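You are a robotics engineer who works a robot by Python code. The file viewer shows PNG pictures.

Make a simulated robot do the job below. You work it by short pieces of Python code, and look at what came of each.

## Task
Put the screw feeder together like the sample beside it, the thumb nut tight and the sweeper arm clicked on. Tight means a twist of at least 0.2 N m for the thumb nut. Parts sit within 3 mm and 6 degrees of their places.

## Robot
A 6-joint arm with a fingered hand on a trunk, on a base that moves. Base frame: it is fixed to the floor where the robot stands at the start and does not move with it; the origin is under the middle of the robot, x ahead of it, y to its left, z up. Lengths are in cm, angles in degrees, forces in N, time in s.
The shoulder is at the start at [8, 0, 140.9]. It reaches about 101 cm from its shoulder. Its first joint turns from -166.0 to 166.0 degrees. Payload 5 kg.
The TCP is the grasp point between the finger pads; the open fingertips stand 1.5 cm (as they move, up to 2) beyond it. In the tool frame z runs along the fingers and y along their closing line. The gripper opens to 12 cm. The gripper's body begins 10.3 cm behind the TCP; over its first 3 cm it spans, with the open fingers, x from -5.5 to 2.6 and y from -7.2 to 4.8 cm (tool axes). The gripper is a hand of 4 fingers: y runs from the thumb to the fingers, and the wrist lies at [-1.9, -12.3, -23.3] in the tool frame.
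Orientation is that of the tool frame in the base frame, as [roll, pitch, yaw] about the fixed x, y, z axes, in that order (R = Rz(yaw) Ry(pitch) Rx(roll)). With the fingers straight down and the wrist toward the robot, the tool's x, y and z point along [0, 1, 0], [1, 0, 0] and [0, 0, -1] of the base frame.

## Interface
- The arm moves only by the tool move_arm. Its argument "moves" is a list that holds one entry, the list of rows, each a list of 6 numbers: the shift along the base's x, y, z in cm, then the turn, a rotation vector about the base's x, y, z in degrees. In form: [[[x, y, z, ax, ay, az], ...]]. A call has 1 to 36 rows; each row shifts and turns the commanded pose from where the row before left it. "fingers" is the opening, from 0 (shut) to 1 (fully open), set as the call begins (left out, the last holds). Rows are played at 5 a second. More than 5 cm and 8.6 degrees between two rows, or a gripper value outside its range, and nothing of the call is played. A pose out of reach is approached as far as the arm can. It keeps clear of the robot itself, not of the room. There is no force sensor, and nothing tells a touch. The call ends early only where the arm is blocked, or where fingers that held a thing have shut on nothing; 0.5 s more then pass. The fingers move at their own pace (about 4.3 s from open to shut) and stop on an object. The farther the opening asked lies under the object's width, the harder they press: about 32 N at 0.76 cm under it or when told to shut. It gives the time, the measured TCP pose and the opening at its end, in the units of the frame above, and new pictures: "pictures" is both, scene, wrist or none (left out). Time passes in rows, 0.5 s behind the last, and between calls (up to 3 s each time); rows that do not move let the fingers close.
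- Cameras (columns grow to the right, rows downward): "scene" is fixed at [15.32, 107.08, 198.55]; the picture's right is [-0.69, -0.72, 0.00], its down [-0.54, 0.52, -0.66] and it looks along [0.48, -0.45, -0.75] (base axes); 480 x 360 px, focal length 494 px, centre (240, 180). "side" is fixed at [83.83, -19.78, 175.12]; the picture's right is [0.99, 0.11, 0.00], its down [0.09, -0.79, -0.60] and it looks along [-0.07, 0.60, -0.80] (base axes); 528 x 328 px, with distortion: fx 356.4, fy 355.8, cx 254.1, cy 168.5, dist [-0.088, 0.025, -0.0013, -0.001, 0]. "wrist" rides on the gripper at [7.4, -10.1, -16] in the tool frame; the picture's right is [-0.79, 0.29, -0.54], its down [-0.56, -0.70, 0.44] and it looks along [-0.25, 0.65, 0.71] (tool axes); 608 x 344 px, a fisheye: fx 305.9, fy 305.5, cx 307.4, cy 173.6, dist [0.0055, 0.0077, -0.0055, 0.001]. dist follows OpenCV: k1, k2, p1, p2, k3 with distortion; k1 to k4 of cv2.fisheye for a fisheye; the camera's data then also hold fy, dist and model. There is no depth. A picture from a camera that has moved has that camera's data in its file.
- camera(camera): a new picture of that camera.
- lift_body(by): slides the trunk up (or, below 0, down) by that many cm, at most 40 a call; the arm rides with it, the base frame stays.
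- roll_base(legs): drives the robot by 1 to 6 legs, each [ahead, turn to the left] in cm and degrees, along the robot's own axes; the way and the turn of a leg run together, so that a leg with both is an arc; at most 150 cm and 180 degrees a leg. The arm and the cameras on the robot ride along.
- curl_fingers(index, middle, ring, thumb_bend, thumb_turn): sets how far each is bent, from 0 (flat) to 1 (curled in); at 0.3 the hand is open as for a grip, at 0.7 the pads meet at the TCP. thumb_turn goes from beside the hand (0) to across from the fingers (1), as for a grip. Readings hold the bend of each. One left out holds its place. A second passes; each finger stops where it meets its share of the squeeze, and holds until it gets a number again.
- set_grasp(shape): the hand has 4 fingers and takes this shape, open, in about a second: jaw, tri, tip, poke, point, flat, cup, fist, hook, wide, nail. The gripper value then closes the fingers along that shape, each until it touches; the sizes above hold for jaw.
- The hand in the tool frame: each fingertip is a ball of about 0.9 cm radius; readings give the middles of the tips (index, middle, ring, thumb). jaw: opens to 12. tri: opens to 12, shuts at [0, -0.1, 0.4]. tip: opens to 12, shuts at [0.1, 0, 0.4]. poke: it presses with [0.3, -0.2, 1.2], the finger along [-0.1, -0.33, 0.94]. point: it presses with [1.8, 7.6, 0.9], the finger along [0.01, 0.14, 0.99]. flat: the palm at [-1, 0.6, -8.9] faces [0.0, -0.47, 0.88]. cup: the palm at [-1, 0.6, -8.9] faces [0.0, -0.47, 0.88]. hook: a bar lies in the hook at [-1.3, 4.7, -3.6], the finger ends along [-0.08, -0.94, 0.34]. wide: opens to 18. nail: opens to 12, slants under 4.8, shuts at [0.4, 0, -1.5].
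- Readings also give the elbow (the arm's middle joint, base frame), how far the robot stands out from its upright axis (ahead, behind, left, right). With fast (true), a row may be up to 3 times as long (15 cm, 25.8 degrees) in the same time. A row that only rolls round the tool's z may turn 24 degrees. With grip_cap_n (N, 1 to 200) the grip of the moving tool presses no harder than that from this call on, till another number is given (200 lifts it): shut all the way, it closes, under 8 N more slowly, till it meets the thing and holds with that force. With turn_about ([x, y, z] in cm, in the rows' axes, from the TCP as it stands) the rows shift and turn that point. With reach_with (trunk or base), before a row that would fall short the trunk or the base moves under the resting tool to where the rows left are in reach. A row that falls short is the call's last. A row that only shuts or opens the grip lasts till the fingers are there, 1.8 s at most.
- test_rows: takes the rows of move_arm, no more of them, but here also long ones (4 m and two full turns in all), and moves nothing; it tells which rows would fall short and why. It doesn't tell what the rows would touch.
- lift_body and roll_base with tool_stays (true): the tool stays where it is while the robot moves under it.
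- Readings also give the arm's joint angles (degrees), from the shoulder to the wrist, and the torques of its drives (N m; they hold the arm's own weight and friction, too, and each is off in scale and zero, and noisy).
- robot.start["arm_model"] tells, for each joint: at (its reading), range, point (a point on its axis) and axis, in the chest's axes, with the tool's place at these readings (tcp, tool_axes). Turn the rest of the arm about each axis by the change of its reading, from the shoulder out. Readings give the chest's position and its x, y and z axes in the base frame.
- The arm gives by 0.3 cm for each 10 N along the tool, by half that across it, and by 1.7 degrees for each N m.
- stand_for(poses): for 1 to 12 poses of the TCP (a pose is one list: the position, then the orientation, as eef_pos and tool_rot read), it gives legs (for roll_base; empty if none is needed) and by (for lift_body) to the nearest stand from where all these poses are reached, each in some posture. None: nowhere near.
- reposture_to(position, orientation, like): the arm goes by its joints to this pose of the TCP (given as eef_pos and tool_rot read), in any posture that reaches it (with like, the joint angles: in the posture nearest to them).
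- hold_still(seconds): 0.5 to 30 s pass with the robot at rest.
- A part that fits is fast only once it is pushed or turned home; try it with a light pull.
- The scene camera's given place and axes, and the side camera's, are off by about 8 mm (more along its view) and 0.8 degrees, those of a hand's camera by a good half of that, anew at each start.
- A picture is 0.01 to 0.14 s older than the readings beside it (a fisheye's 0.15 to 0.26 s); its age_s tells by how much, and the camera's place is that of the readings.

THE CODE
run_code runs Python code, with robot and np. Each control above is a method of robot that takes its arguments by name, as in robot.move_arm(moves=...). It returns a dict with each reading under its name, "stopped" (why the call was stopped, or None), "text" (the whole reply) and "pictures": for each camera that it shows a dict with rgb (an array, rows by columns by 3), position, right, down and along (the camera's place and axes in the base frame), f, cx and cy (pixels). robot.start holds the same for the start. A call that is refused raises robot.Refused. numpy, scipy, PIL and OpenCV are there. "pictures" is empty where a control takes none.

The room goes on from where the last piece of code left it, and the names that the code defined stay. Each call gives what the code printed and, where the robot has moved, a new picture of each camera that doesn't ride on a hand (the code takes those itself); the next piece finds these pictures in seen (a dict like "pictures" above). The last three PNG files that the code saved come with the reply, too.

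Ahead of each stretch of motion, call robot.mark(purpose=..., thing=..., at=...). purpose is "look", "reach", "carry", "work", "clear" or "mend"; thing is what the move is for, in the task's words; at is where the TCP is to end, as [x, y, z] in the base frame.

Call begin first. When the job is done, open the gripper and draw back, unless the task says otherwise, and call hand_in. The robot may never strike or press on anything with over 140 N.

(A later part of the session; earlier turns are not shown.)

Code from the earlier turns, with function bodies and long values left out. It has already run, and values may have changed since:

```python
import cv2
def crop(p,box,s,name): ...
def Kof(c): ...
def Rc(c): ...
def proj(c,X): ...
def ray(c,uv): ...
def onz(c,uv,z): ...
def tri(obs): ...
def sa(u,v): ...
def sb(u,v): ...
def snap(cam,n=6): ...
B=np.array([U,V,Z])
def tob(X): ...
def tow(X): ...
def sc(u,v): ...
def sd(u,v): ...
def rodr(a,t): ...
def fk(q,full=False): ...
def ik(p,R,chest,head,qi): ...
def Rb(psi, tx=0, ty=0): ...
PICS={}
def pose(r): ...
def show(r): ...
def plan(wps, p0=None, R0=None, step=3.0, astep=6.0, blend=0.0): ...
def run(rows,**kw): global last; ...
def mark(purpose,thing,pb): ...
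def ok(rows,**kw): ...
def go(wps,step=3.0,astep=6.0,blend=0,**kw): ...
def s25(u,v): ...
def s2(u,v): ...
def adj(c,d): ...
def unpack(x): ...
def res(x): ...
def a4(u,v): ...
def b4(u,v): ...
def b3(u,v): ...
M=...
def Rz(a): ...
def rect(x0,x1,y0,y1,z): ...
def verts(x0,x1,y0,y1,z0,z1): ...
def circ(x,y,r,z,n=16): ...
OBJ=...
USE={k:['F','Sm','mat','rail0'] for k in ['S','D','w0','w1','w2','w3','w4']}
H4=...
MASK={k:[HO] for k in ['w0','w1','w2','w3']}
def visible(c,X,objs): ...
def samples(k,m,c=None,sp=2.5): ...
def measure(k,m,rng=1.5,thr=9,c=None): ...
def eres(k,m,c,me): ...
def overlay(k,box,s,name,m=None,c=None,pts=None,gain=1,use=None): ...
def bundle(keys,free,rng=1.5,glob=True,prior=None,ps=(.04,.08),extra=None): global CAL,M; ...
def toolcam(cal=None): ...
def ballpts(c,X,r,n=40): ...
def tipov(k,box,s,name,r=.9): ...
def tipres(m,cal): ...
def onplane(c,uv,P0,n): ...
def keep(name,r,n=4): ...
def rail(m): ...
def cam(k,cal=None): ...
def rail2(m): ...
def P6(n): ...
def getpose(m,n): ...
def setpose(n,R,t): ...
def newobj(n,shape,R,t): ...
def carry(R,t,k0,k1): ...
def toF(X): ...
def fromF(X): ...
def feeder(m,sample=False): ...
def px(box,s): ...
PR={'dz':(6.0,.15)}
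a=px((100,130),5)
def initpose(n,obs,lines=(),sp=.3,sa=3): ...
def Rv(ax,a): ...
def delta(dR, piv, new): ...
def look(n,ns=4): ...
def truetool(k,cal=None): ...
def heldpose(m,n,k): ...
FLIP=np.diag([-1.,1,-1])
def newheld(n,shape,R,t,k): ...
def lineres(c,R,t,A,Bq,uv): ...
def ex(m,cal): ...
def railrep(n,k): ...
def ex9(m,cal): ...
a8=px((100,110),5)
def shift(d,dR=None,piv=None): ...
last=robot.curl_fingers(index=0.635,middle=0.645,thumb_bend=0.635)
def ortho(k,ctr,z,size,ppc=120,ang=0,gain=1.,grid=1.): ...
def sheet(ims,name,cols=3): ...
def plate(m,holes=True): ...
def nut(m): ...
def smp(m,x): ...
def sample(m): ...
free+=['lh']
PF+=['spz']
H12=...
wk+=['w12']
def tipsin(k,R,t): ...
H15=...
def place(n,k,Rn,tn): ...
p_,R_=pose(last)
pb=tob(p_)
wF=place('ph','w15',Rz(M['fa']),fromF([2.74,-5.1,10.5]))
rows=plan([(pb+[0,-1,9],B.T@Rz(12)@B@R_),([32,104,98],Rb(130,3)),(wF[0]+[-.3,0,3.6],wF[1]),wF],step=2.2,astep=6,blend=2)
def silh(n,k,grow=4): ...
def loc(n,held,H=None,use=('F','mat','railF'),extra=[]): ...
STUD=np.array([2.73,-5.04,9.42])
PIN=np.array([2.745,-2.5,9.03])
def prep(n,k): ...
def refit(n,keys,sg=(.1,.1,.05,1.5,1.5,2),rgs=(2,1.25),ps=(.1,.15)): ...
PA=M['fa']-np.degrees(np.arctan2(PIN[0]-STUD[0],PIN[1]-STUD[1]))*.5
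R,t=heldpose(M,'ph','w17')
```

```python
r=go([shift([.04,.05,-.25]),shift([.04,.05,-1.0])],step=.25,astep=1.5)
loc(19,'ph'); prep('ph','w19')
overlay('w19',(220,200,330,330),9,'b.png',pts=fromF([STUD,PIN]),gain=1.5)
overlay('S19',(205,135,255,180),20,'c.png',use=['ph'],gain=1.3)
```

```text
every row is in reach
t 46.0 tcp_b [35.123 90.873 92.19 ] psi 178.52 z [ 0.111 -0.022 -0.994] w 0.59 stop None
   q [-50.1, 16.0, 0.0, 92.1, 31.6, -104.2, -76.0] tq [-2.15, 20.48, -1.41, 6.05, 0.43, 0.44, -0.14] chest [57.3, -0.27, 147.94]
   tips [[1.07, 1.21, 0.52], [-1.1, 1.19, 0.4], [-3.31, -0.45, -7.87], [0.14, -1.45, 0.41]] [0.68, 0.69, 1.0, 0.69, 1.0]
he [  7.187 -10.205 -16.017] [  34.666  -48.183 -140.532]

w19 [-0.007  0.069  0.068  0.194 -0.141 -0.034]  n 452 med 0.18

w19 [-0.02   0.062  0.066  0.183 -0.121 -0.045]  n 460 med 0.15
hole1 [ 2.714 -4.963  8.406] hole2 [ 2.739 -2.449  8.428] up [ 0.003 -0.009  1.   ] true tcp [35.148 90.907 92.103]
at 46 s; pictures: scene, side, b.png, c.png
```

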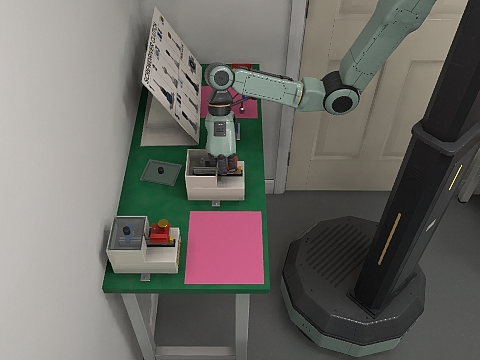

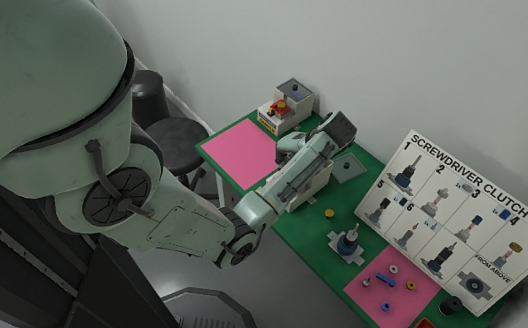

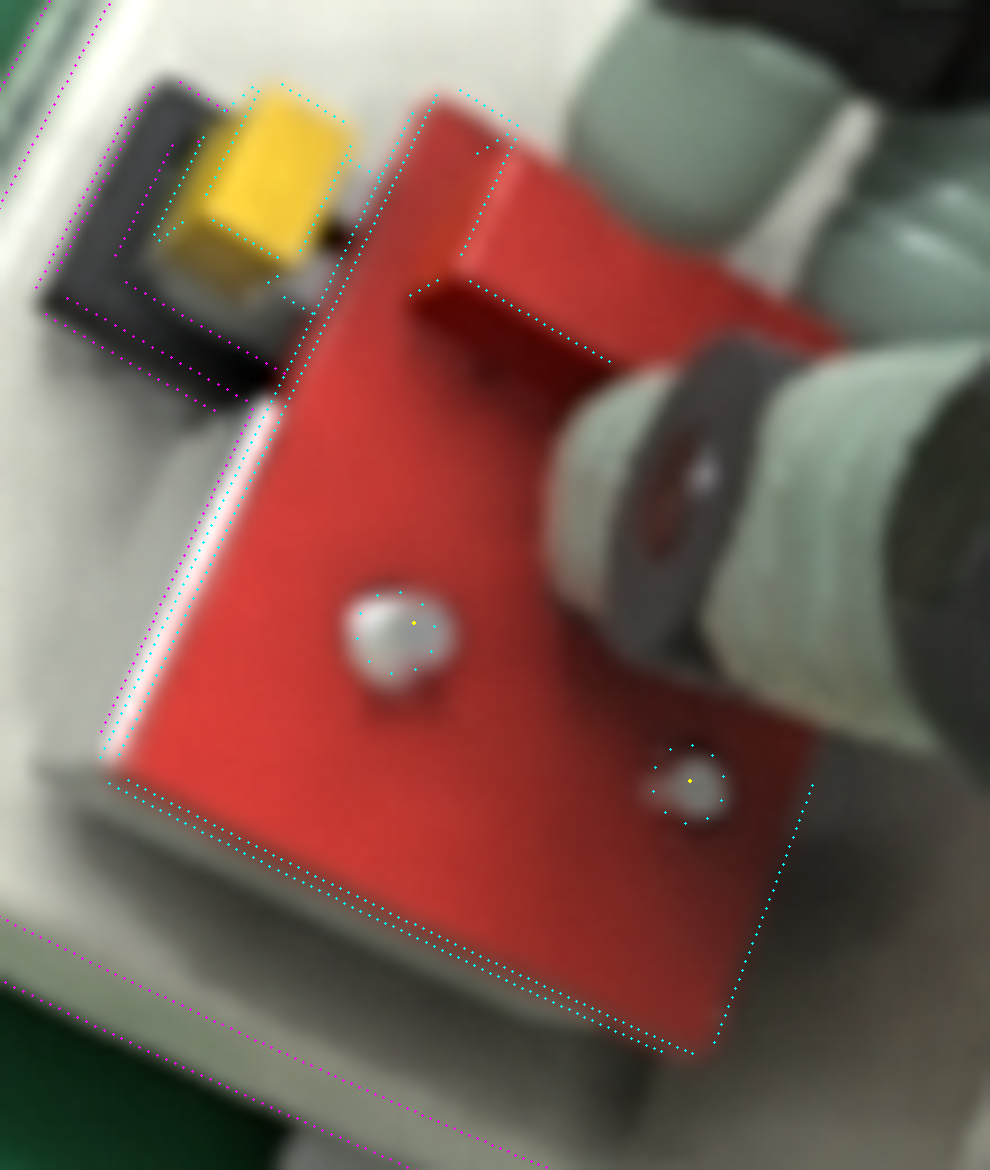

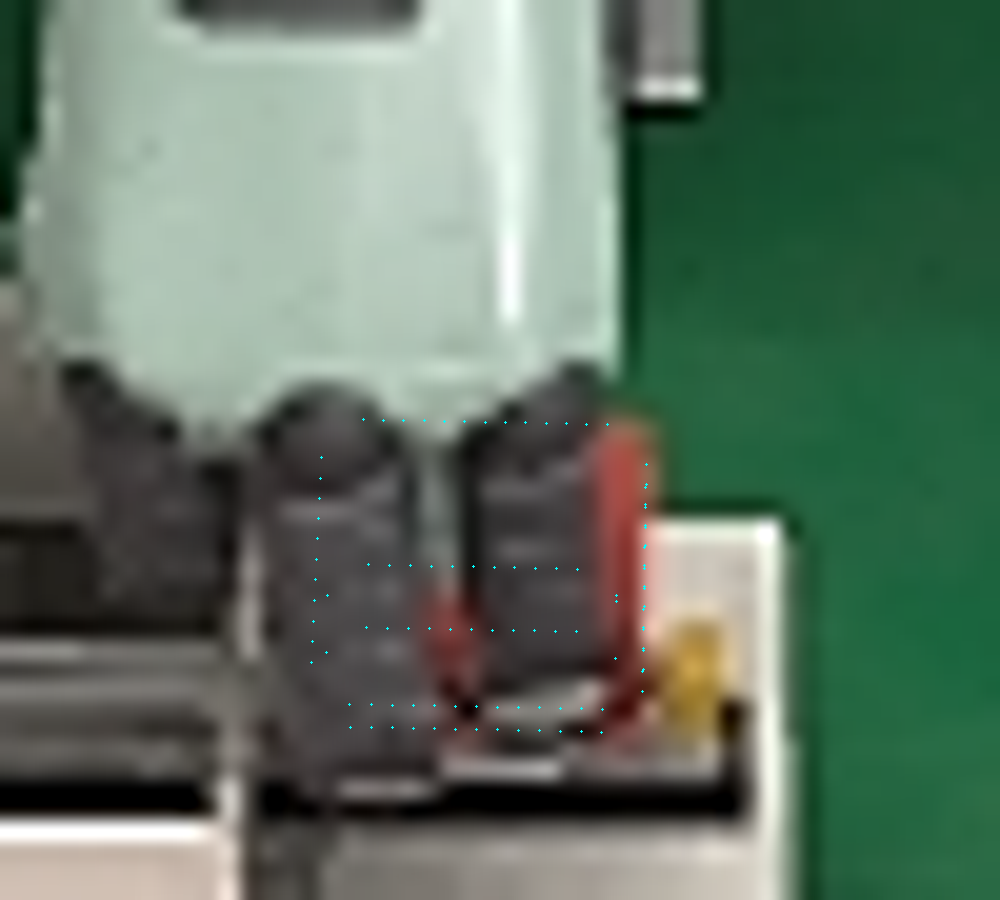

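```python
p_,R_=pose(last); pb=tob(p_)
mark('clear','red cover plate of the screw feeder',pb+[0,0,2.5])
rows=[[0]*6]+plan([(pb+[.1,-.2,2.5],R_)],step=1.0); assert ok(rows)
r=run(rows,fingers=0.18)
OBJ['plF']=lambda m,k:(Rz(m['fa']+m['fpa']),np.array([m['fu'],m['fv'],m['tz']])+Rz(m['fa'])@[m['fpx'],m['fpy'],m['fpz']])+plate(m,False)
M.update(fpa=0.,fpx=2.75,fpy=-5.0,fpz=8.17)
loc(20,'plF',H12)
overlay('w20',(180,160,380,344),6,'a.png',pts=fromF([STUD,PIN]))
N0=np.array([M['nu'],M['nv'],M['tz']])
mark('reach','thumb nut',N0+[.25,0,2.6])
p_,R_=pose(last); pb=tob(p_)
r=go([(pb+[5,.3,1.3],Rb(178,4)),(N0+[-.5,-.3,13.5],Rb(176,1)),(N0+[.25,0,6.0],Rb(175))],step=2.2,blend=1,fingers=0.32)
look(21); MASK['w21']=[H4]; USE['w21']=['F','railF','plF','nut0']
overlay('w21',(0,0,608,344),2.5,'b.png'); overlay('S21',(185,125,255,185),15,'c.png',use=['plF','railF'],gain=1.3)
```

```text
every row is in reach
t 48.4 tcp_b [35.258 90.643 94.38 ] psi 178.55 z [ 0.113 -0.026 -0.993] w 2.18 stop None
   q [-50.0, 16.4, 0.0, 95.2, 32.1, -107.4, -74.1] tq [-2.35, 24.9, -1.24, 8.56, 0.91, -0.11, 0.05] chest [57.29, -0.16, 147.9]
   tips [[1.21, 1.96, 0.49], [-1.15, 1.98, 0.54], [-3.2, -0.9, -6.53], [-0.06, -2.02, 0.27]] [0.62, 0.63, 0.95, 0.62, 1.0]
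he [  7.281 -10.148 -15.943] [  34.711  -48.019 -140.48 ]

w20 [-0.022  0.14   0.146  0.175 -0.041 -0.03 ]  n 424 med 0.17

w20 [-0.027  0.138  0.146  0.173 -0.033 -0.04 ]  n 407 med 0.16
every row is in reach
t 51.3 tcp_b [49.682 93.908 87.87 ] psi 175.20 z [ 0.002 -0.    -1.   ] w 3.77 stop None
   q [-30.8, 20.6, 0.0, 76.1, 37.0, -102.2, -95.2] tq [-1.86, 26.41, -1.54, 8.87, 1.07, -0.34, -0.01] chest [57.3, -0.14, 147.9]
   tips [[1.21, 2.85, 0.51], [-1.03, 2.76, 0.53], [-3.29, -0.89, -6.53], [-0.01, -2.83, 0.34]] [0.57, 0.57, 0.95, 0.58, 1.0]
he [  7.211  -9.97  -16.003] [  34.864  -47.953 -140.478]
at 51 s; pictures: scene, side, a.png, b.png, c.png
```

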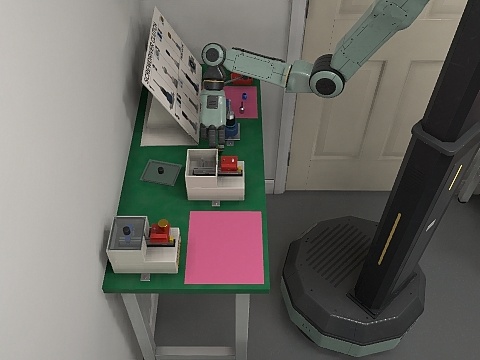

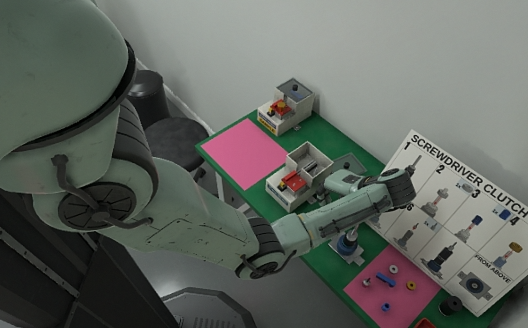

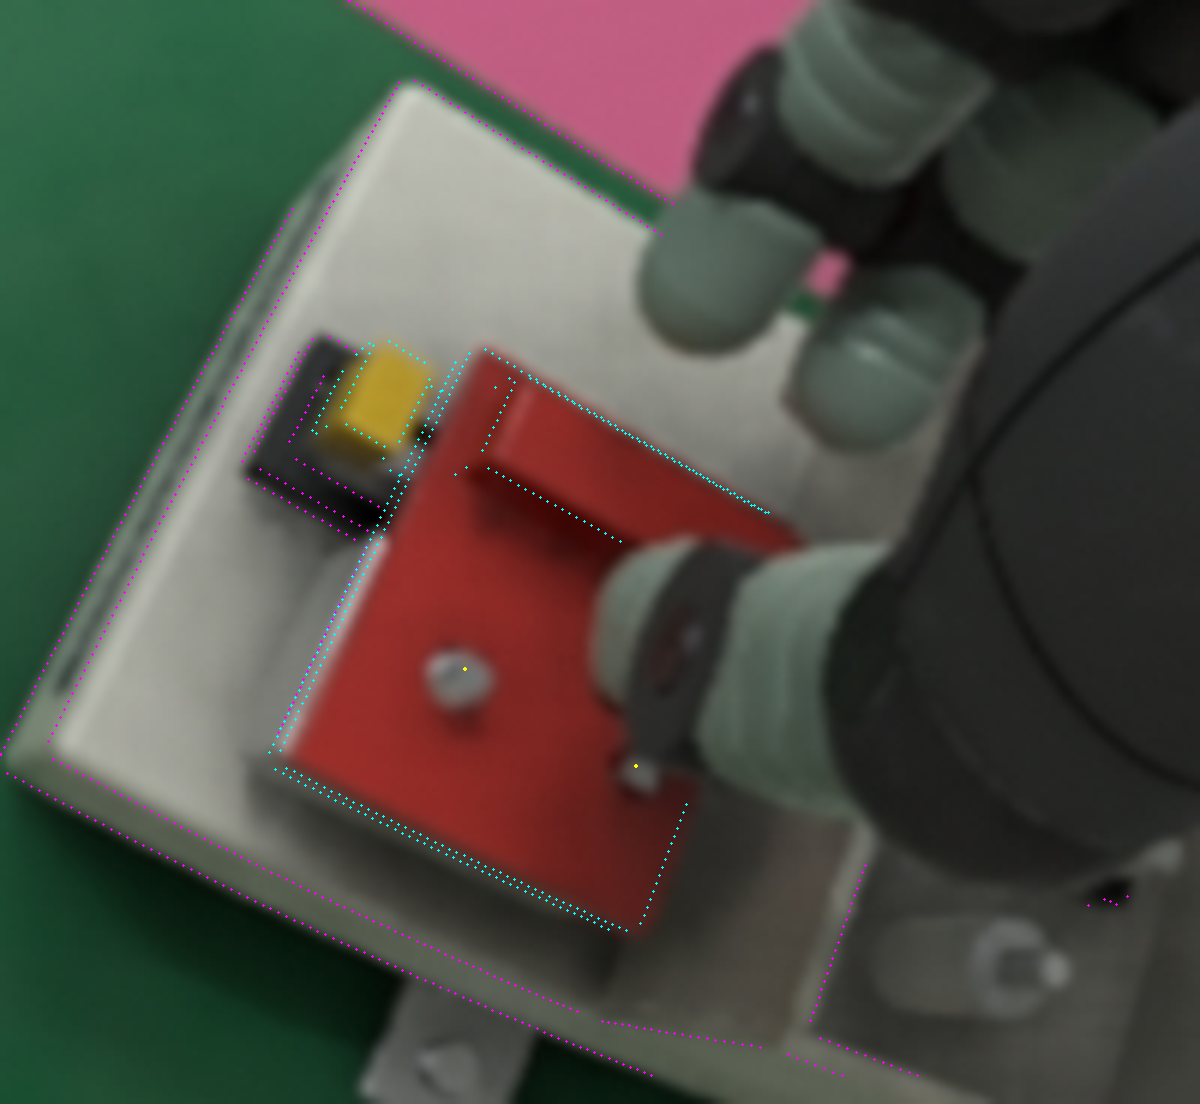

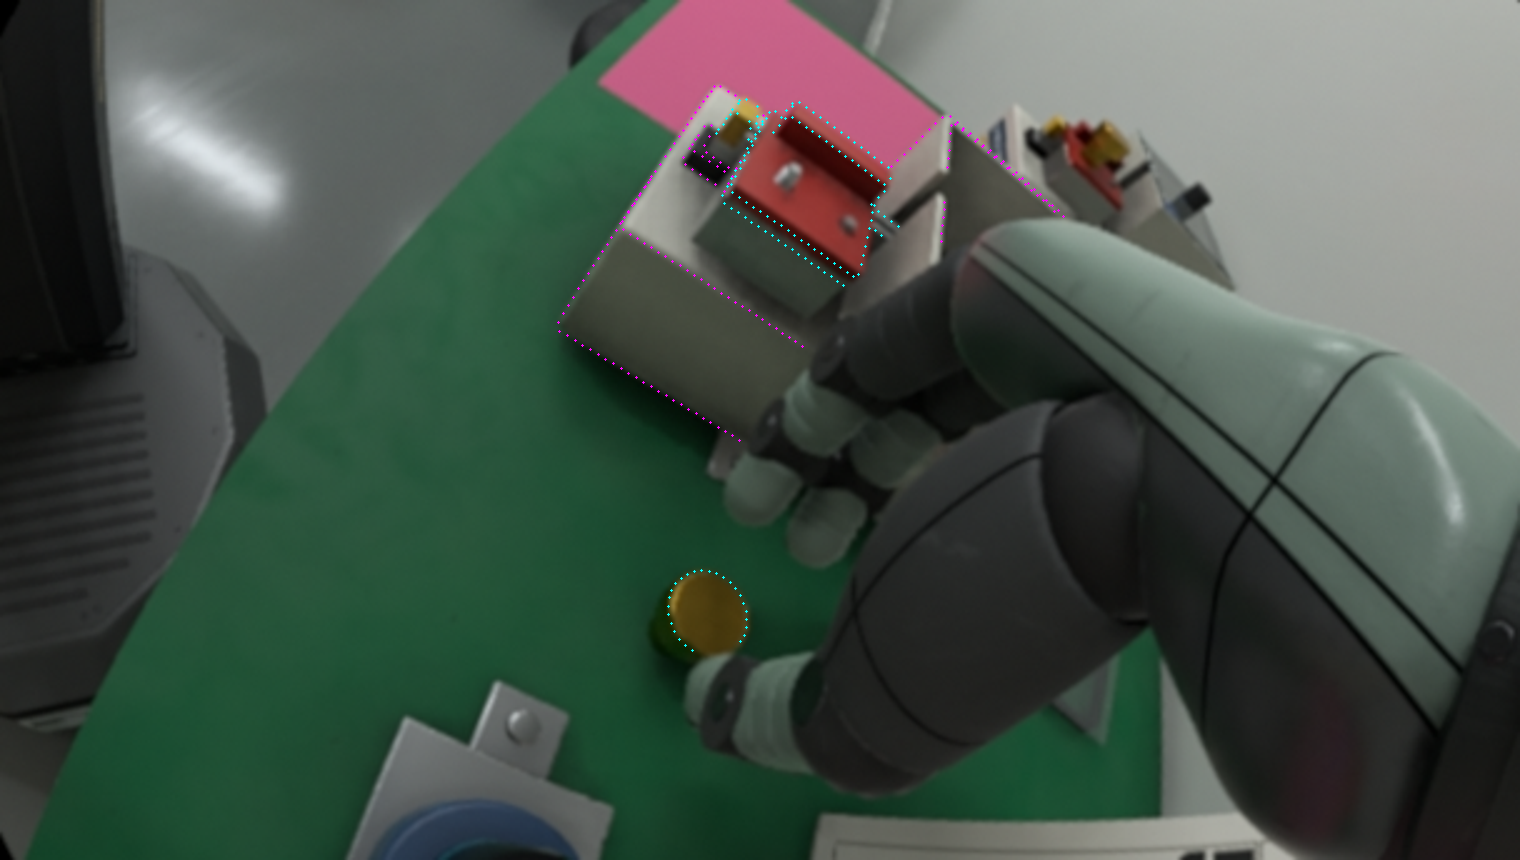

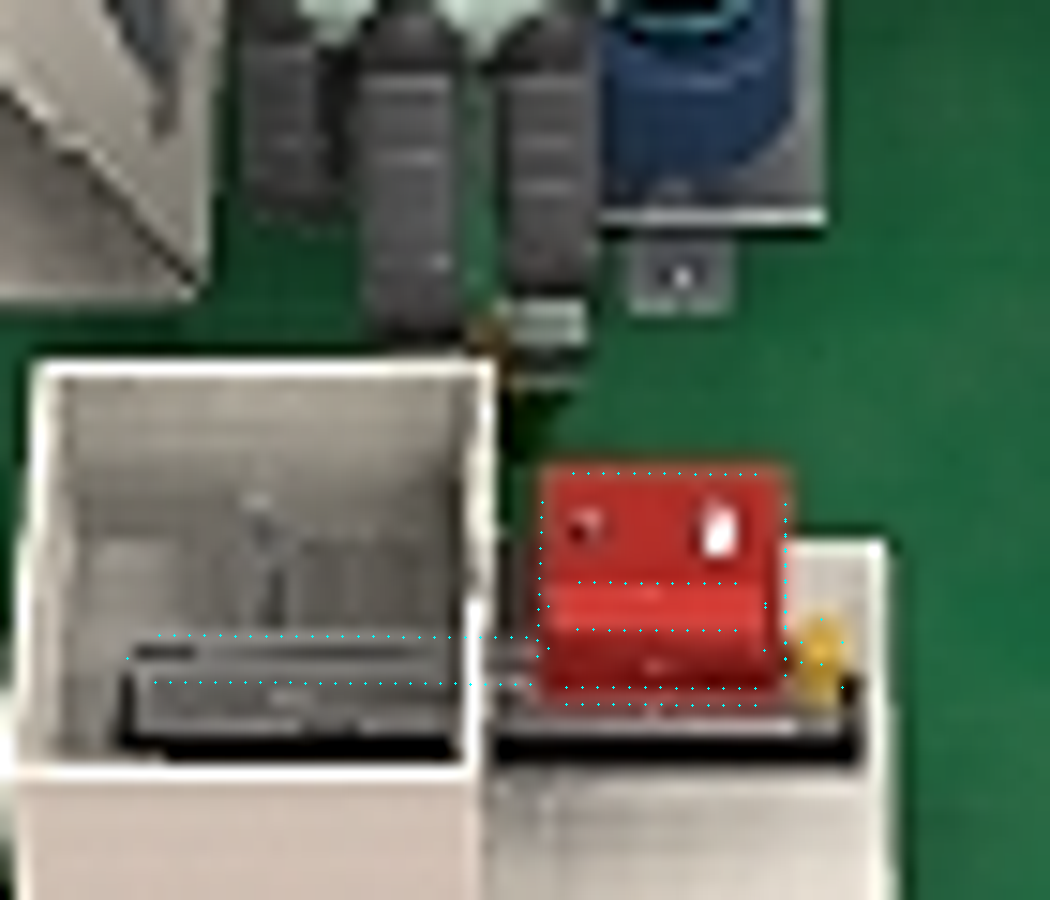

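```python
def feederk(m,k):
    E,Bx=feeder(m); c=tob(PICS[k]['position'])-[35.43,94.48,81.9]; drop=[]
    if c[0]<-5.5: drop.append(3)
    if c[0]>5.5: drop.append(4)
    if c[1]<-8.5: drop.append(5)
    n=len(E)
    if c[1]<-6.9: drop.append(n-4)
    return np.delete(E,drop,0),Bx
OBJ['F']=lambda m,k:(Rz(m['fa']),np.array([m['fu'],m['fv'],m['tz']]))+feederk(m,k)
M['rfy']=-.45; M['rfx']=0.
OBJ['railF']=lambda m,k:(Rz(m['fa']+90),np.array([m['fu'],m['fv'],m['tz']])+Rz(m['fa'])@[m['rfx'],m['rfy'],m['dz']])+rail(m)
for rg in (2.5,1.25): bundle(['w21'],[],rg,glob=False,ps=(.1,.15))
wk+=['w20','w21']; USE['S21']=['plF']; USE['D21']=['plF']; PF+=['fpa','fpx','fpy','fpz','rfx','rfy']
for rg in (2,1.25): bundle(['S','D','S21','D21']+wk,free+PF+P6('rh_'),rg,extra=ex,ps=(.08,.12),prior=dict(PR,yb=(1.35,.05)))
CC={k:cam(k) for k in PICS}; e20=px((180,160),6)
for n,o in {'stud top':[('w3',b3(668,862)),('w4',a4(566,524)),('w7',a(364,536)),('w8',a8(421,482)),('w20',e20(470,677)),('w21',s25(791,171))],
 'pin top':[('w3',b3(671,716)),('w4',a4(660,455)),('w8',a8(601,620)),('w20',e20(642,775))],
 'shaft top':[('w3',b3(714,375)),('w4',a4(880,282)),('w7',a(893,860)),('w20',e20(1055,969))]}.items():
    X,e=tri([(CC[k],q) for k,q in o]); print(n,toF(X),e)
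overlay('w20',(180,160,380,344),6,'a.png',pts=fromF([STUD,PIN]))
N0=np.array([M['nu'],M['nv'],M['tz']]); 
def ring(x,y,r,z,n=40): return np.array([e[0] for e in circ(x,y,r,z,n)])
NP=np.concatenate([ring(0,0,1.33,2.63),ring(0,0,1.33,1.5),ring(0,0,.75,0)])
overlay('w5',(250,50,310,110),16,'b.png',pts=NP+N0,gain=2,use=[]); overlay('w21',(250,215,310,275),16,'c.png',pts=NP+N0,gain=2,use=[])
```

```text
w21 [-0.094  0.031 -0.076  0.064  0.165 -0.017]  n 295 med 0.28

w21 [-0.085  0.02  -0.068  0.042  0.137 -0.005]  n 260 med 0.24
tz=81.978(0.075) fu=35.421(0.033) fv=94.497(0.046) fa=0.017(0.097) su=10.390(0.052) sv=112.468(0.067) sa=0.035(0.119) bw=5.523(0.010) bl=8.515(0.033) dh=5.866(0.028) hh=10.970(0.029) hy=-0.522(0.030) cw=1.032(0.007) cy0=-7.988(0.031) cy1=6.923(0.039) cz=6.721(0.028) ct=0.356(0.011) kx0=1.415(0.021) kx1=4.341(0.016) ky0=-6.421(0.031) ky1=-1.645(0.031) kz=8.205(0.042) mu=13.877(0.046) mv=91.435(0.053) ma=0.084(0.104) mw=12.113(0.021) ml=10.571(0.018) ru=53.778(0.124) rv=81.935(0.050) ra=0.060(0.149) rl=7.059(0.117) rw=0.618(0.005) rh=2.076(0.028) yl=0.805(0.016) yh=2.682(0.035) yw=0.599(0.014) yb=1.350(0.049) dz=6.047(0.029) bw2=5.492(0.011) bl2=8.539(0.029) wt=0.308(0.007) lh=10.991(0.044) px0=-3.915(0.026) px1=1.831(0.023) py0=-1.411(0.025) py1=3.456(0.026) pt=0.457(0.042) qx0=-3.407(0.029) qx1=-2.193(0.027) qy0=-0.995(0.037) qy1=3.196(0.048) qh=1.615(0.054) pu=27.651(0.050) pv=112.926(0.055) pa=254.592(0.347) hr=0.314(0.017) hd=2.515(0.040) nr=1.334(0.011) nh=2.596(0.046) nu=49.345(0.042) nv=93.968(0.049) snx=2.768(0.025) sny=-4.998(0.039) snz=8.908(0.102) spz=8.160(0.098) fpa=-0.400(0.377) fpx=2.672(0.033) fpy=-4.985(0.044) fpz=8.168(0.059) rfx=0.021(0.037) rfy=-0.470(0.121) rh_x=-2.646(0.120) rh_y=-0.102(0.036) rh_z=-1.969(0.072) rh_a=-1.660(0.484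) rh_b=-2.348(0.215) rh_c=1.184(0.179)
he [ 0.137  0.114  0.215 -0.232  0.056 -0.016] [0.035 0.041 0.067 0.065 0.061 0.08 ] 
S [-0.462 -0.102 -0.414 -0.364  0.488 -0.487]  n 587 med 0.19
D [ 0.106  0.132 -0.284 -0.097  0.306  0.056]  n 524 med 0.16
w0 [ 0.008  0.01   0.039 -0.076 -0.058 -0.034]  n 224 med 0.16
w1 [-0.048  0.106 -0.067 -0.147 -0.064 -0.137]  n 388 med 0.13
w2 [-0.007 -0.032 -0.034  0.041 -0.019 -0.022]  n 423 med 0.14
w3 [ 0.026 -0.05   0.083 -0.075 -0.016  0.05 ]  n 871 med 0.12
w4 [ 0.011 -0.078 -0.142  0.018 -0.062  0.212]  n 604 med 0.17
w5 [-0.002 -0.034  0.028 -0.038  0.003 -0.014]  n 279 med 0.09
w7 [-0.07  -0.038 -0.027  0.065 -0.085 -0.009]  n 875 med 0.10
w8 [ 0.101 -0.027 -0.037  0.112  0.12   0.012]  n 691 med 0.11
w12 [ 0.024  0.031  0.114 -0.006  0.016  0.029]  n 396 med 0.10
w20 [-0.045  0.07   0.121  0.067  0.032 -0.059]  n 472 med 0.13
w21 [-0.034  0.003 -0.076  0.05   0.111 -0.02 ]  n 286 med 0.23
tz=81.981(0.075) fu=35.417(0.032) fv=94.504(0.045) fa=0.020(0.096) su=10.391(0.052) sv=112.482(0.066) sa=0.046(0.118) bw=5.528(0.009) bl=8.512(0.032) dh=5.850(0.028) hh=10.957(0.029) hy=-0.529(0.029) cw=1.031(0.007) cy0=-7.991(0.030) cy1=6.922(0.038) cz=6.709(0.027) ct=0.354(0.010) kx0=1.420(0.021) kx1=4.345(0.016) ky0=-6.422(0.031) ky1=-1.648(0.030) kz=8.199(0.042) mu=13.876(0.046) mv=91.436(0.053) ma=0.097(0.104) mw=12.111(0.021) ml=10.573(0.018) ru=53.779(0.123) rv=81.936(0.049) ra=0.065(0.148) rl=7.055(0.116) rw=0.618(0.005) rh=2.079(0.027) yl=0.803(0.016) yh=2.685(0.035) yw=0.599(0.014) yb=1.349(0.049) dz=6.033(0.028) bw2=5.497(0.011) bl2=8.545(0.028) wt=0.316(0.007) lh=10.959(0.041) px0=-3.908(0.025) px1=1.832(0.022) py0=-1.418(0.024) py1=3.452(0.026) pt=0.452(0.042) qx0=-3.399(0.028) qx1=-2.188(0.027) qy0=-1.019(0.036) qy1=3.186(0.047) qh=1.612(0.052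) pu=27.648(0.050) pv=112.931(0.055) pa=254.568(0.343) hr=0.316(0.017) hd=2.512(0.040) nr=1.332(0.011) nh=2.596(0.046) nu=49.345(0.041) nv=93.970(0.049) snx=2.762(0.024) sny=-5.007(0.038) snz=8.893(0.099) spz=8.157(0.095) fpa=-0.139(0.332) fpx=2.657(0.031) fpy=-4.939(0.041) fpz=8.146(0.056) rfx=0.016(0.037) rfy=-0.474(0.121) rh_x=-2.643(0.120) rh_y=-0.101(0.036) rh_z=-1.971(0.071) rh_a=-1.615(0.480) rh_b=-2.352(0.214) rh_c=1.180(0.178)
he [ 0.143  0.12   0.223 -0.221  0.041 -0.008] [0.035 0.041 0.067 0.065 0.061 0.08 ] 
S [-0.499 -0.062 -0.394 -0.348  0.499 -0.501]  n 584 med 0.16
D [ 0.093  0.108 -0.289 -0.107  0.311  0.052]  n 500 med 0.14
w0 [ 0.01   0.012  0.037 -0.076 -0.051 -0.05 ]  n 214 med 0.15
w1 [-0.044  0.106 -0.065 -0.151 -0.069 -0.136]  n 390 med 0.12
w2 [-0.007 -0.03  -0.029  0.037 -0.022 -0.018]  n 421 med 0.12
w3 [ 0.028 -0.06   0.065 -0.078 -0.006  0.046]  n 905 med 0.12
w4 [ 0.011 -0.074 -0.148  0.025 -0.055  0.211]  n 588 med 0.15
w5 [-0.007 -0.037  0.031 -0.033  0.011 -0.02 ]  n 273 med 0.08
w7 [-0.071 -0.032 -0.027  0.07  -0.084 -0.008]  n 869 med 0.10
w8 [ 0.1   -0.02  -0.035  0.121  0.119  0.02 ]  n 691 med 0.10
w12 [ 0.024  0.036  0.128 -0.003 -0.001  0.048]  n 376 med 0.09
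w20 [-0.047  0.058  0.107  0.05   0.042 -0.072]  n 482 med 0.13
w21 [-0.027  0.005 -0.063  0.046  0.095 -0.016]  n 259 med 0.19
stud top [ 2.726 -5.056  9.349] [array([ 0.4, -0.2]), array([0. , 0.1]), array([ 0.1, -0.3]), array([0. , 0.9]), array([-0.7, -1. ]), array([ 0.6, -0. ])]
pin top [ 2.752 -2.485  9.022] [array([0.7, 0.1]), array([-0.1, -0. ]), array([0.9, 0.6]), array([-0.3, -1.1])]
shaft top [2.978 3.97  9.318] [array([ 0.4, -0.4]), array([-0.2, -0.1]), array([-0.2, -0. ]), array([-0.3, -0.2])]
at 51 s; pictures: a.png, b.png, c.png
```

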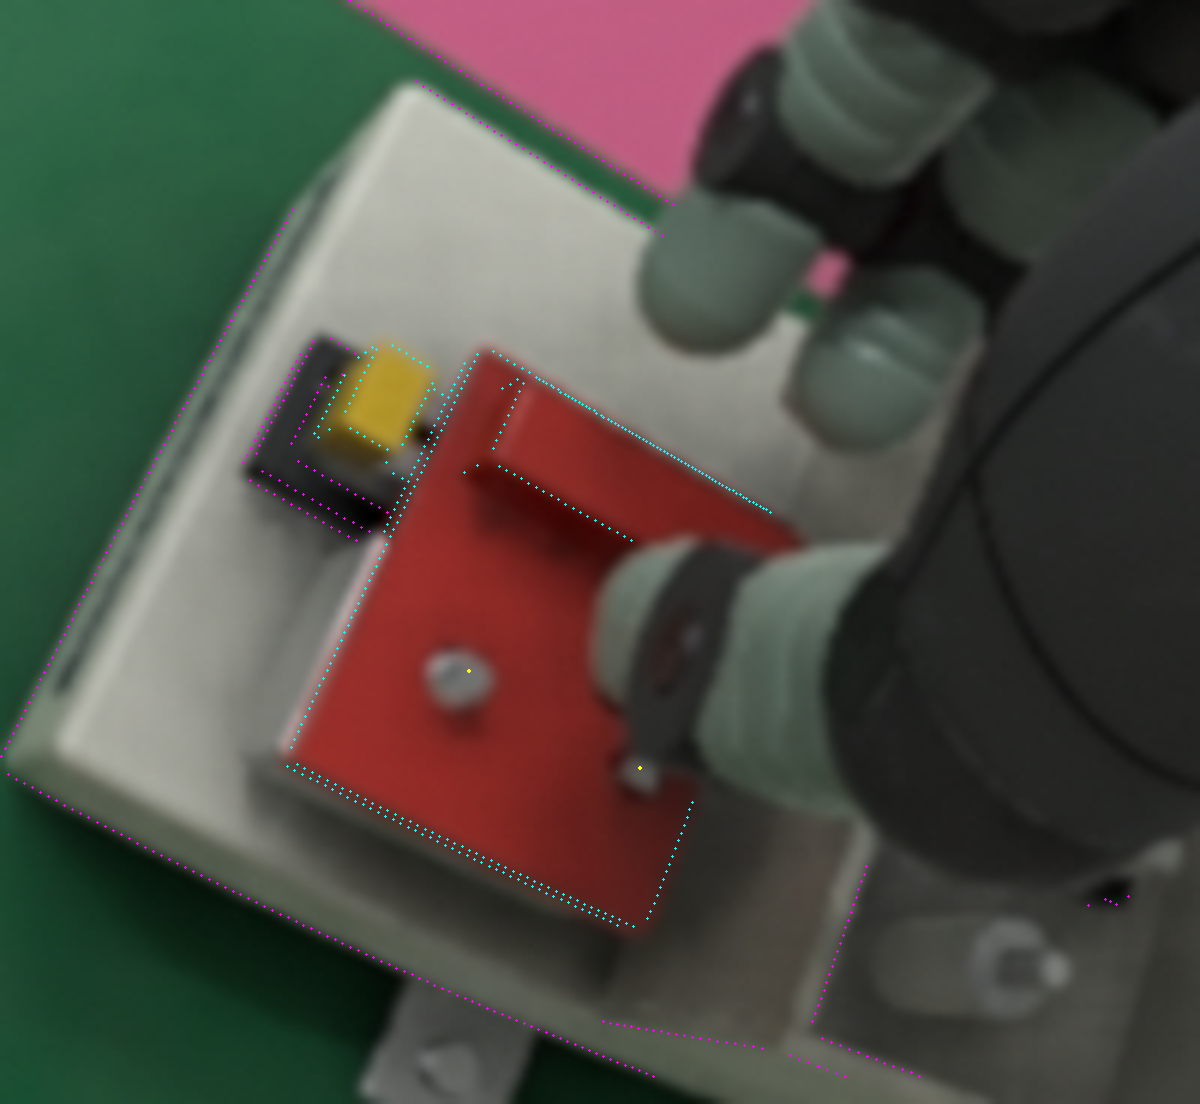

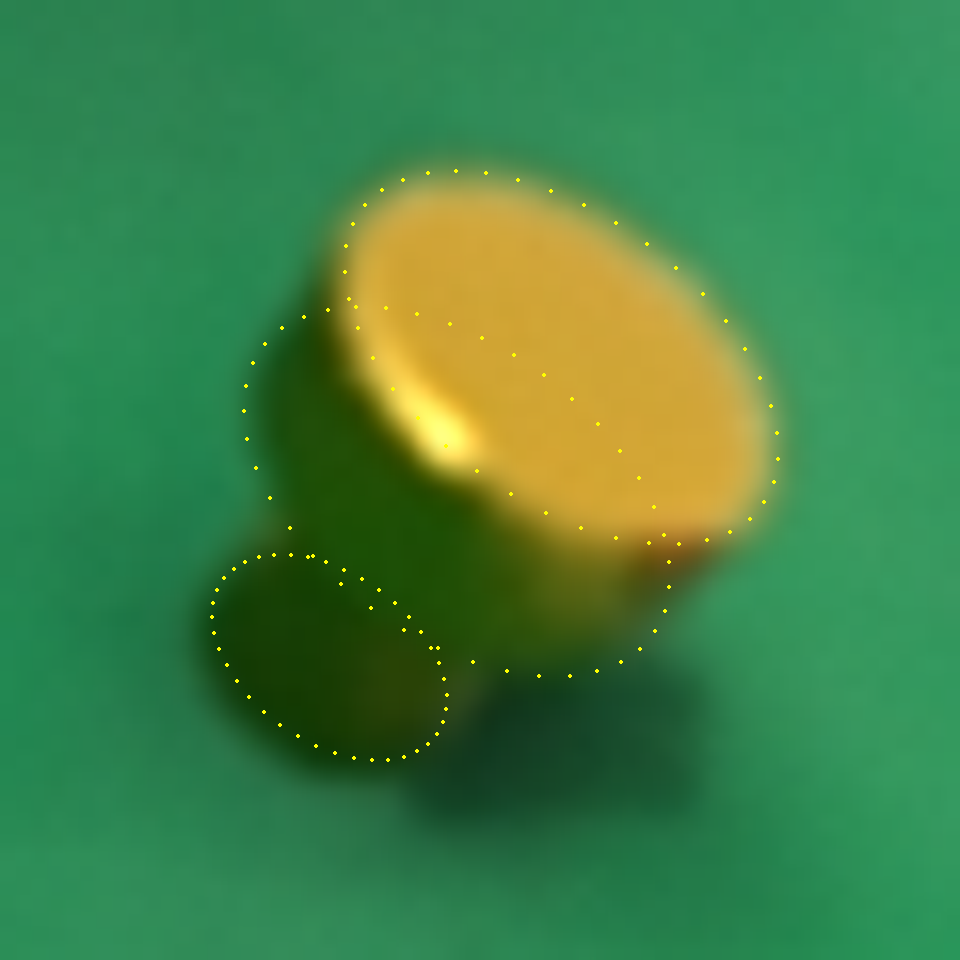

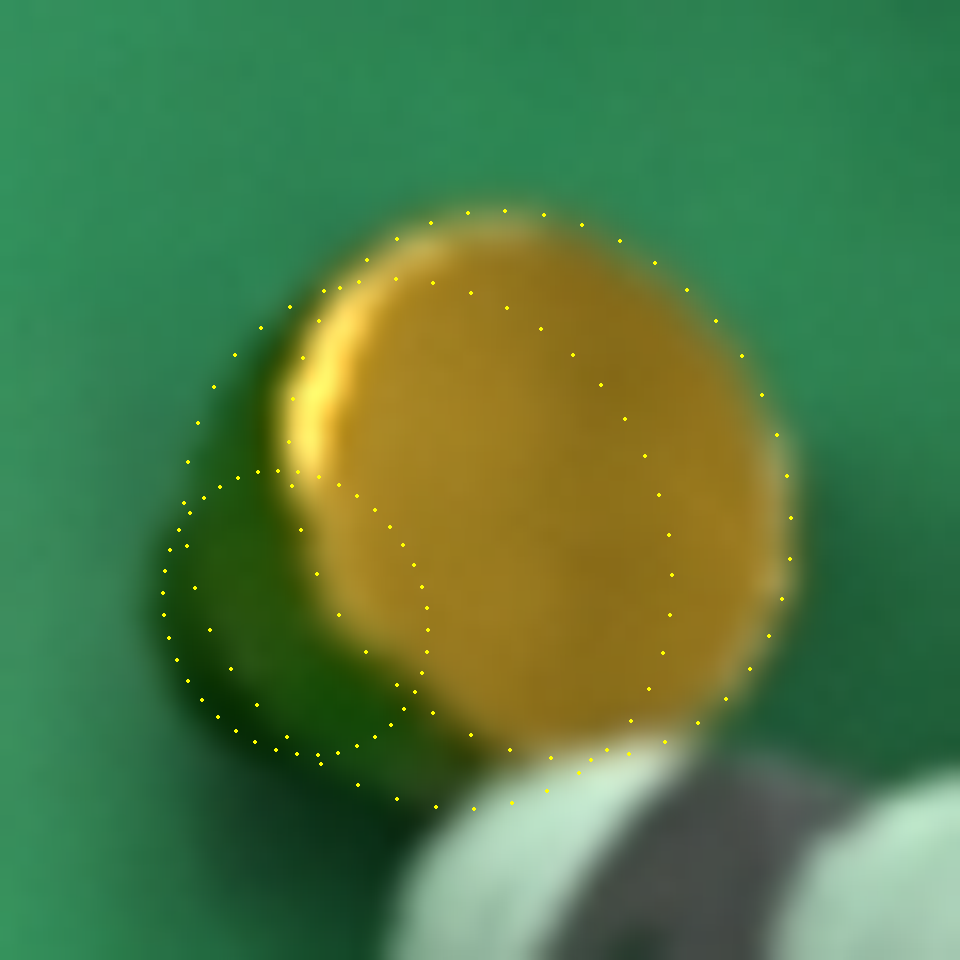

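```python
STUD=np.array([2.73,-5.04,9.38])
def totool(k,Rn,tn):
    # command that brings the true tool (as seen by the camera) to the bench pose Rn, tn
    Rt,tt=truetool(k); return delta(Rn@Rt.T,tt,tn)
Rn=B@Rb(175); tn=N0+[0,0,2.61]-Rn@[.03,.22,0]
w=totool('w21',Rn,tn); print(w[0])
r=go([(w[0]+[0,0,1.8],w[1]),w],step=.8)
loc(22,'nut0',H4,use=('F','railF','plF')); print(tipsin('w22',np.eye(3),N0))
overlay('w22',(260,190,350,290),10,'a.png',pts=NP+N0,gain=1.6,use=[])
```

```text
[49.531 93.928 84.543]
every row is in reach
t 52.9 tcp_b [49.593 94.017 84.59 ] psi 175.20 z [ 0.002 -0.    -1.   ] w 3.77 stop None
   q [-30.9, 20.8, 0.0, 70.2, 36.4, -97.5, -98.5] tq [-2.45, 25.66, -0.93, 8.91, 1.0, -0.47, 0.0] chest [57.3, -0.16, 147.9]
   tips [[1.21, 2.85, 0.51], [-1.03, 2.76, 0.53], [-3.29, -0.89, -6.53], [-0.01, -2.83, 0.34]] [0.57, 0.57, 0.95, 0.58, 1.0]
he [  7.296 -10.095 -15.952] [  34.869  -47.896 -140.43 ]

w22 [ 0.026 -0.051 -0.039  0.1   -0.113  0.117]  n 322 med 0.47

w22 [ 0.043 -0.092 -0.027  0.023 -0.102  0.074]  n 267 med 0.28
true tcp [49.571 94.009 84.638] read [49.593 94.017 84.59 ]
[[-2.713 -0.932  2.143]
 [-2.437  1.293  2.119]
 [ 1.372  3.255  9.184]
 [ 3.048 -0.187  2.324]]
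at 53 s; pictures: scene, side, a.png
```

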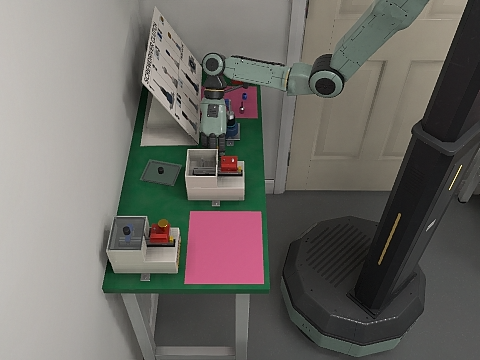

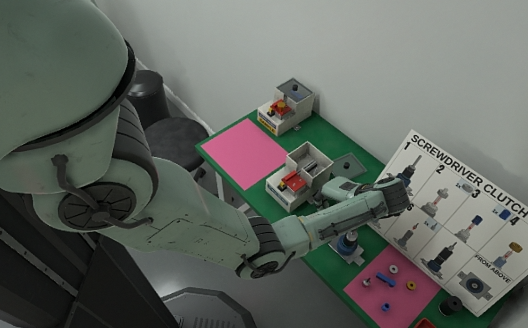

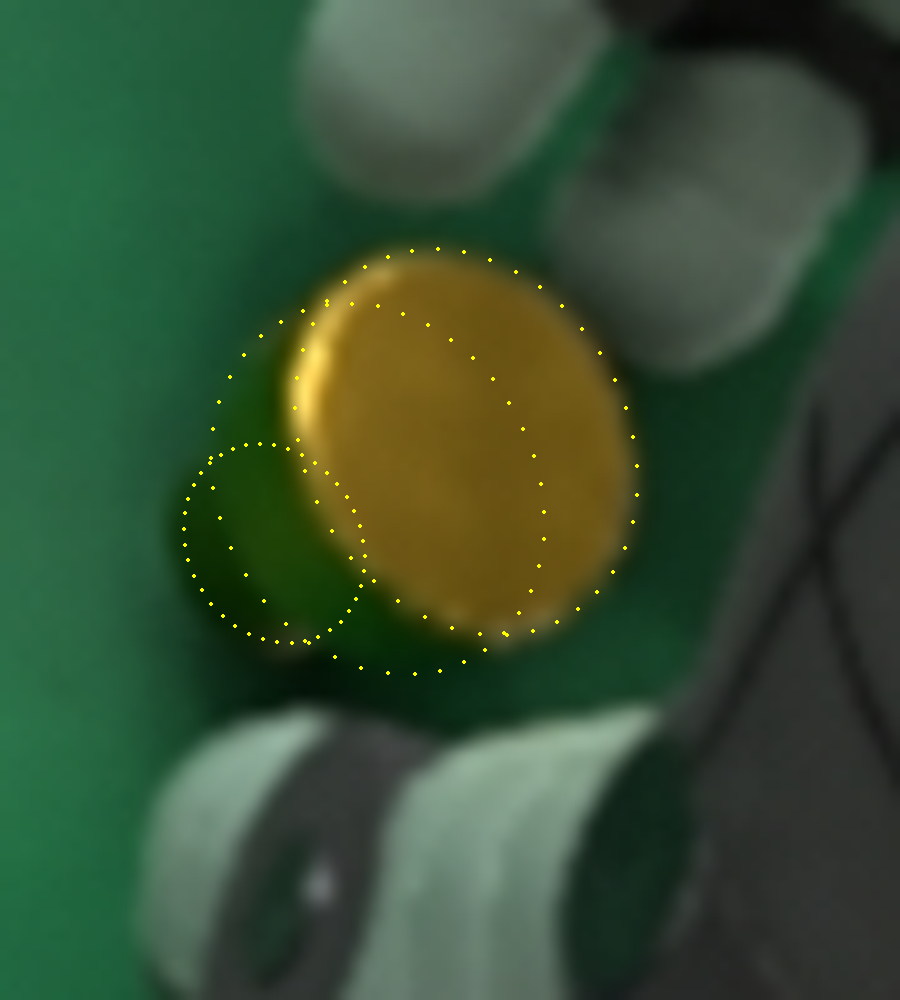

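```python
NP=np.concatenate([ring(0,0,1.33,2.6),ring(0,0,1.33,1.6),ring(0,0,.86,0)])
r=run([[0]*6],fingers=0,grip_cap_n=12)
loc(23,'nut0',H4,use=('F','railF','plF')); print(tipsin('w23',np.eye(3),N0))
overlay('w23',(260,190,350,290),10,'a.png',pts=NP+N0,gain=1.6,use=[])
```

```text
t 54.4 tcp_b [49.592 94.003 84.57 ] psi 175.20 z [ 0.004  0.001 -1.   ] w 1.91 stop None
   q [-30.9, 20.8, 0.0, 70.2, 36.4, -97.5, -98.5] tq [-2.27, 26.67, -1.38, 8.53, 1.18, -0.54, 0.03] chest [57.29, -0.16, 147.89]
   tips [[1.15, 1.76, 0.51], [-1.21, 1.46, 0.38], [-3.29, -0.78, -6.99], [0.0, -2.08, 0.34]] [0.65, 0.66, 0.98, 0.62, 1.0]
he [  7.282 -10.124 -15.947] [  34.854  -48.031 -140.441]

w23 [-0.022 -0.02   0.063 -0.032 -0.118  0.092]  n 308 med 0.37

w23 [-0.013 -0.032  0.058 -0.062 -0.133  0.085]  n 269 med 0.24
true tcp [49.604 94.01  84.487] read [49.592 94.003 84.57 ]
[[-1.589 -0.959  1.987]
 [-1.093  1.367  2.119]
 [ 1.276  3.257  9.5  ]
 [ 2.333 -0.135  2.177]]
at 54 s; pictures: scene, side, a.png
```

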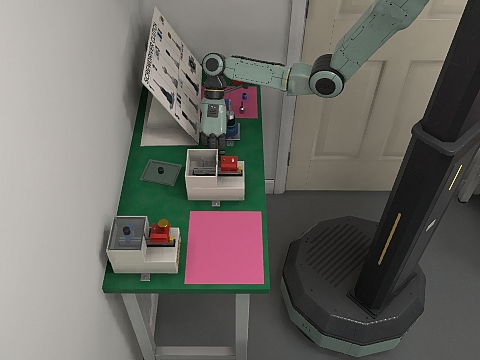

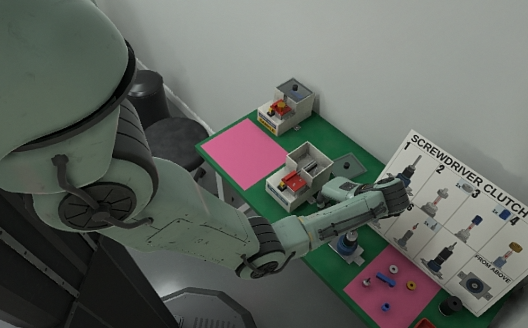

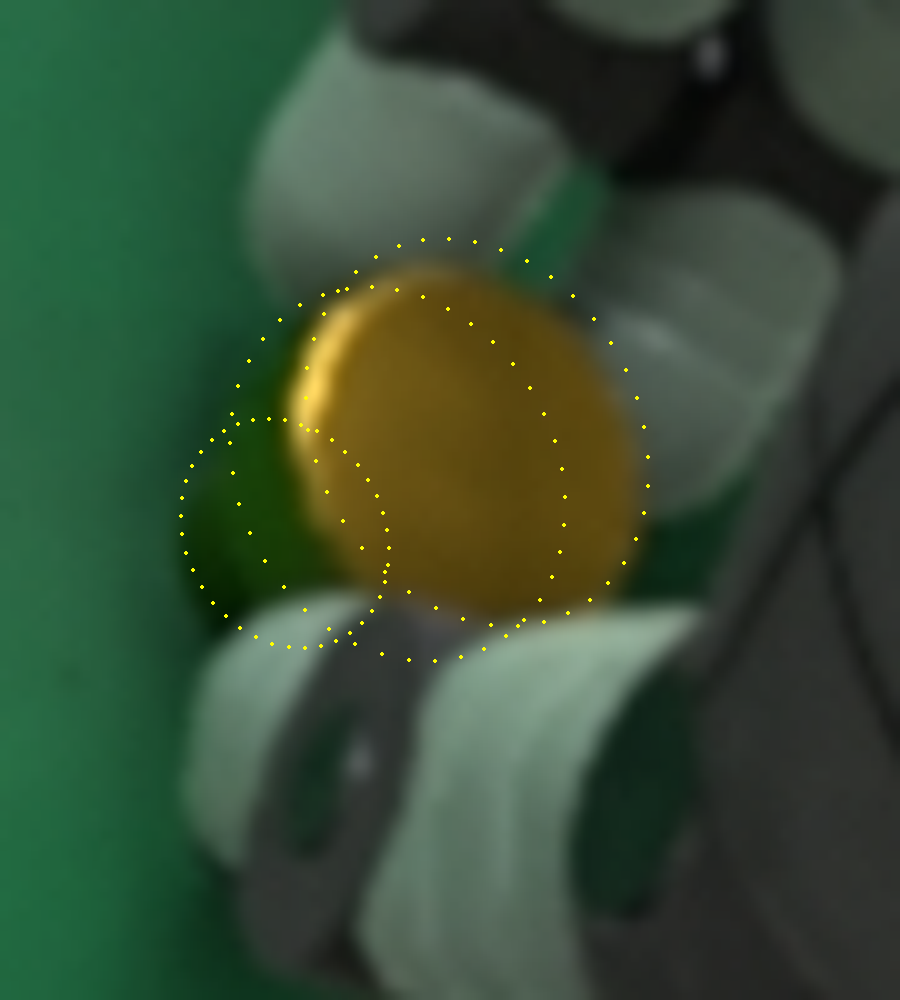

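```python
for cz in (148,155):
    print(cz); 
    for rng_ in (range(100,260,20),range(100,-60,-20)):
        q=[-60,0,0,110,0,-80,0]
        for psi in rng_:
            q,e=ik(tow(fromF([2.73,-5.04,11.7])),Rb(psi),np.array([57.3,-.15,cz]),-.4,q); print('  ',psi,np.round(q),round(e,2))
            if e>1: break
```

```text
148
   100 [-56.  -5.   0. 118.   0. -76.  -1.] 0.0
   120 [-49.  -2.   0. 115.  16. -80. -26.] 0.0
   140 [-45.   2.   0. 110.  28. -88. -47.] 0.0
   160 [-43.   8.   0. 104.  36. -98. -65.] 0.0
   180 [ -43.   14.    0.   96.   39. -107.  -81.] 0.0
   200 [ -45.   19.    0.   87.   38. -115.  -97.] 0.72
   220 [ -49.   24.    0.   75.   34. -115. -115.] 4.82
   100 [-56.  -5.   0. 118.   0. -76.  -1.] 0.0
   80 [-63.  -4.   0. 117. -16. -80.  25.] 0.0
   60 [-70.  -1.   0. 114. -29. -89.  47.] 0.0
   40 [ -73.    4.    0.  109.  -36. -100.   66.] 0.0
   20 [ -75.    9.    0.  101.  -40. -111.   83.] 0.0
   0 [ -73.   13.    0.   93.  -38. -115.  101.] 2.88
155
   100 [-56.  -6.   0. 108.   1. -64.  -1.] 0.0
   120 [-49.  -4.   0. 105.  17. -68. -29.] 0.0
   140 [-45.   0.   0. 100.  29. -78. -52.] 0.0
   160 [-43.   6.   0.  94.  35. -88. -71.] 0.0
   180 [-43.  12.   0.  86.  37. -99. -88.] 0.0
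   200 [ -45.   18.    0.   77.   36. -107. -104.] 0.0
   220 [ -48.   24.    0.   69.   31. -114. -121.] 0.0
   240 [ -52.   31.    0.   55.   23. -115. -140.] 2.04
   100 [-56.  -6.   0. 108.   1. -64.  -1.] 0.0
   80 [-63.  -6.   0. 107. -17. -68.  28.] 0.0
   60 [-70.  -3.   0. 104. -29. -78.  53.] 0.0
   40 [-73.   2.   0.  99. -36. -91.  73.] 0.0
   20 [ -75.    8.    0.   91.  -38. -102.   90.] 0.0
   0 [ -74.   14.    0.   83.  -35. -112.  108.] 0.0
   -20 [ -71.   20.    0.   72.  -29. -115.  126.] 2.04
at 54 s; pictures: none, as the robot has not moved
```

```python
def nut2(m):
    g=type('o',(),m); return np.array(circ(0,0,g.nr,g.nh,32),float),np.zeros((0,6))
newheld('nh_',nut2,np.eye(3),N0+[.13,0,0],'w23'); print([round(M[a_],2) for a_ in P6('nh_')])
Rt,tt=truetool('w22'); M['nh_z']=(M['nh_z']-(tt[2]-N0[2]))/2; print(M['nh_z'])
mark('carry','thumb nut',fromF(STUD+[0,0,2.4]))
last=robot.lift_body(by=7); show(last)
Rn=B@Rb(203); tn=fromF(STUD+[0,0,1.3])-Rn@FLIP@np.array([M[a_] for a_ in P6('nh_')[:3]]); print(tn)
pb=tob(pose(last)[0])
r=go([(pb+[-.3,-1.5,5.3],Rb(181)),(tn+[2,-.3,1.8],Rb(200)),(tn,Rb(203))],step=1.8,blend=1)
HN=np.array([(1520,860),(1280,860),(1140,640),(1000,740),(880,780),(735,730),(685,680),(685,570),(705,530),(705,510),(750,430),(830,330),(1000,210),(1100,220),(1250,300),(1400,335),(1520,430)])/2.5
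loc(24,'nh_',HN,use=('F','mat','railF','plF'))
def nutpts(k):
    R,t=heldpose(M,'nh_',k); print('nut bottom',toF(t),'top',toF(t+R[:,2]*M['nh']),'true tcp',truetool(k)[1]); return NP@R.T+t
pts=np.concatenate([nutpts('w24'),fromF([STUD,PIN])])
overlay('w24',(240,190,350,300),9,'a.png',pts=pts,gain=1.5)
overlay('S24',(205,130,255,180),20,'b.png',use=[],pts=pts[::2],gain=1.3); overlay('D24',(265,150,315,200),20,'c.png',use=[],pts=pts[::2],gain=1.3)
```

```text
[-0.05, 0.14, -2.51, 0.29, -0.01, -85.2]
-2.581415657255537
t 55.8 tcp_b [49.556 93.954 91.55 ] psi 175.20 z [ 0.004  0.001 -1.   ] w 1.75 stop None
   q [-30.9, 20.9, 0.0, 70.0, 36.4, -97.4, -98.6] tq [-2.18, 26.21, -1.33, 9.28, 1.17, -0.63, 0.08] chest [57.29, -0.27, 154.88]
   tips [[1.15, 1.76, 0.51], [-1.08, 1.48, 0.44], [-3.28, -0.55, -7.82], [-0.05, -2.05, 0.27]] [0.65, 0.66, 1.0, 0.63, 1.0]
[38.256 89.565 95.242]
every row is in reach
t 58.5 tcp_b [38.116 89.55  95.27 ] psi -157.20 z [-0.001 -0.008 -1.   ] w 1.75 stop None
   q [-45.6, 19.7, 0.0, 78.0, 36.0, -110.9, -104.8] tq [-1.69, 25.61, -1.36, 8.56, 1.09, -0.71, 0.12] chest [57.25, -0.26, 154.88]
   tips [[1.15, 1.76, 0.51], [-1.08, 1.48, 0.44], [-3.28, -0.55, -7.82], [-0.05, -2.05, 0.27]] [0.65, 0.66, 1.0, 0.63, 1.0]
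he [  7.104 -10.24  -15.997] [  34.759  -48.042 -140.59 ]

w24 [-0.07   0.019 -0.131 -0.015 -0.02   0.011]  n 324 med 0.17

w24 [-0.088  0.016 -0.15  -0.019  0.011 -0.013]  n 318 med 0.14
nut bottom [ 2.779 -4.993 10.754] top [ 2.793 -4.969 13.35 ] true tcp [38.307 89.63  95.315]
at 59 s; pictures: scene, side, a.png, b.png, c.png
```

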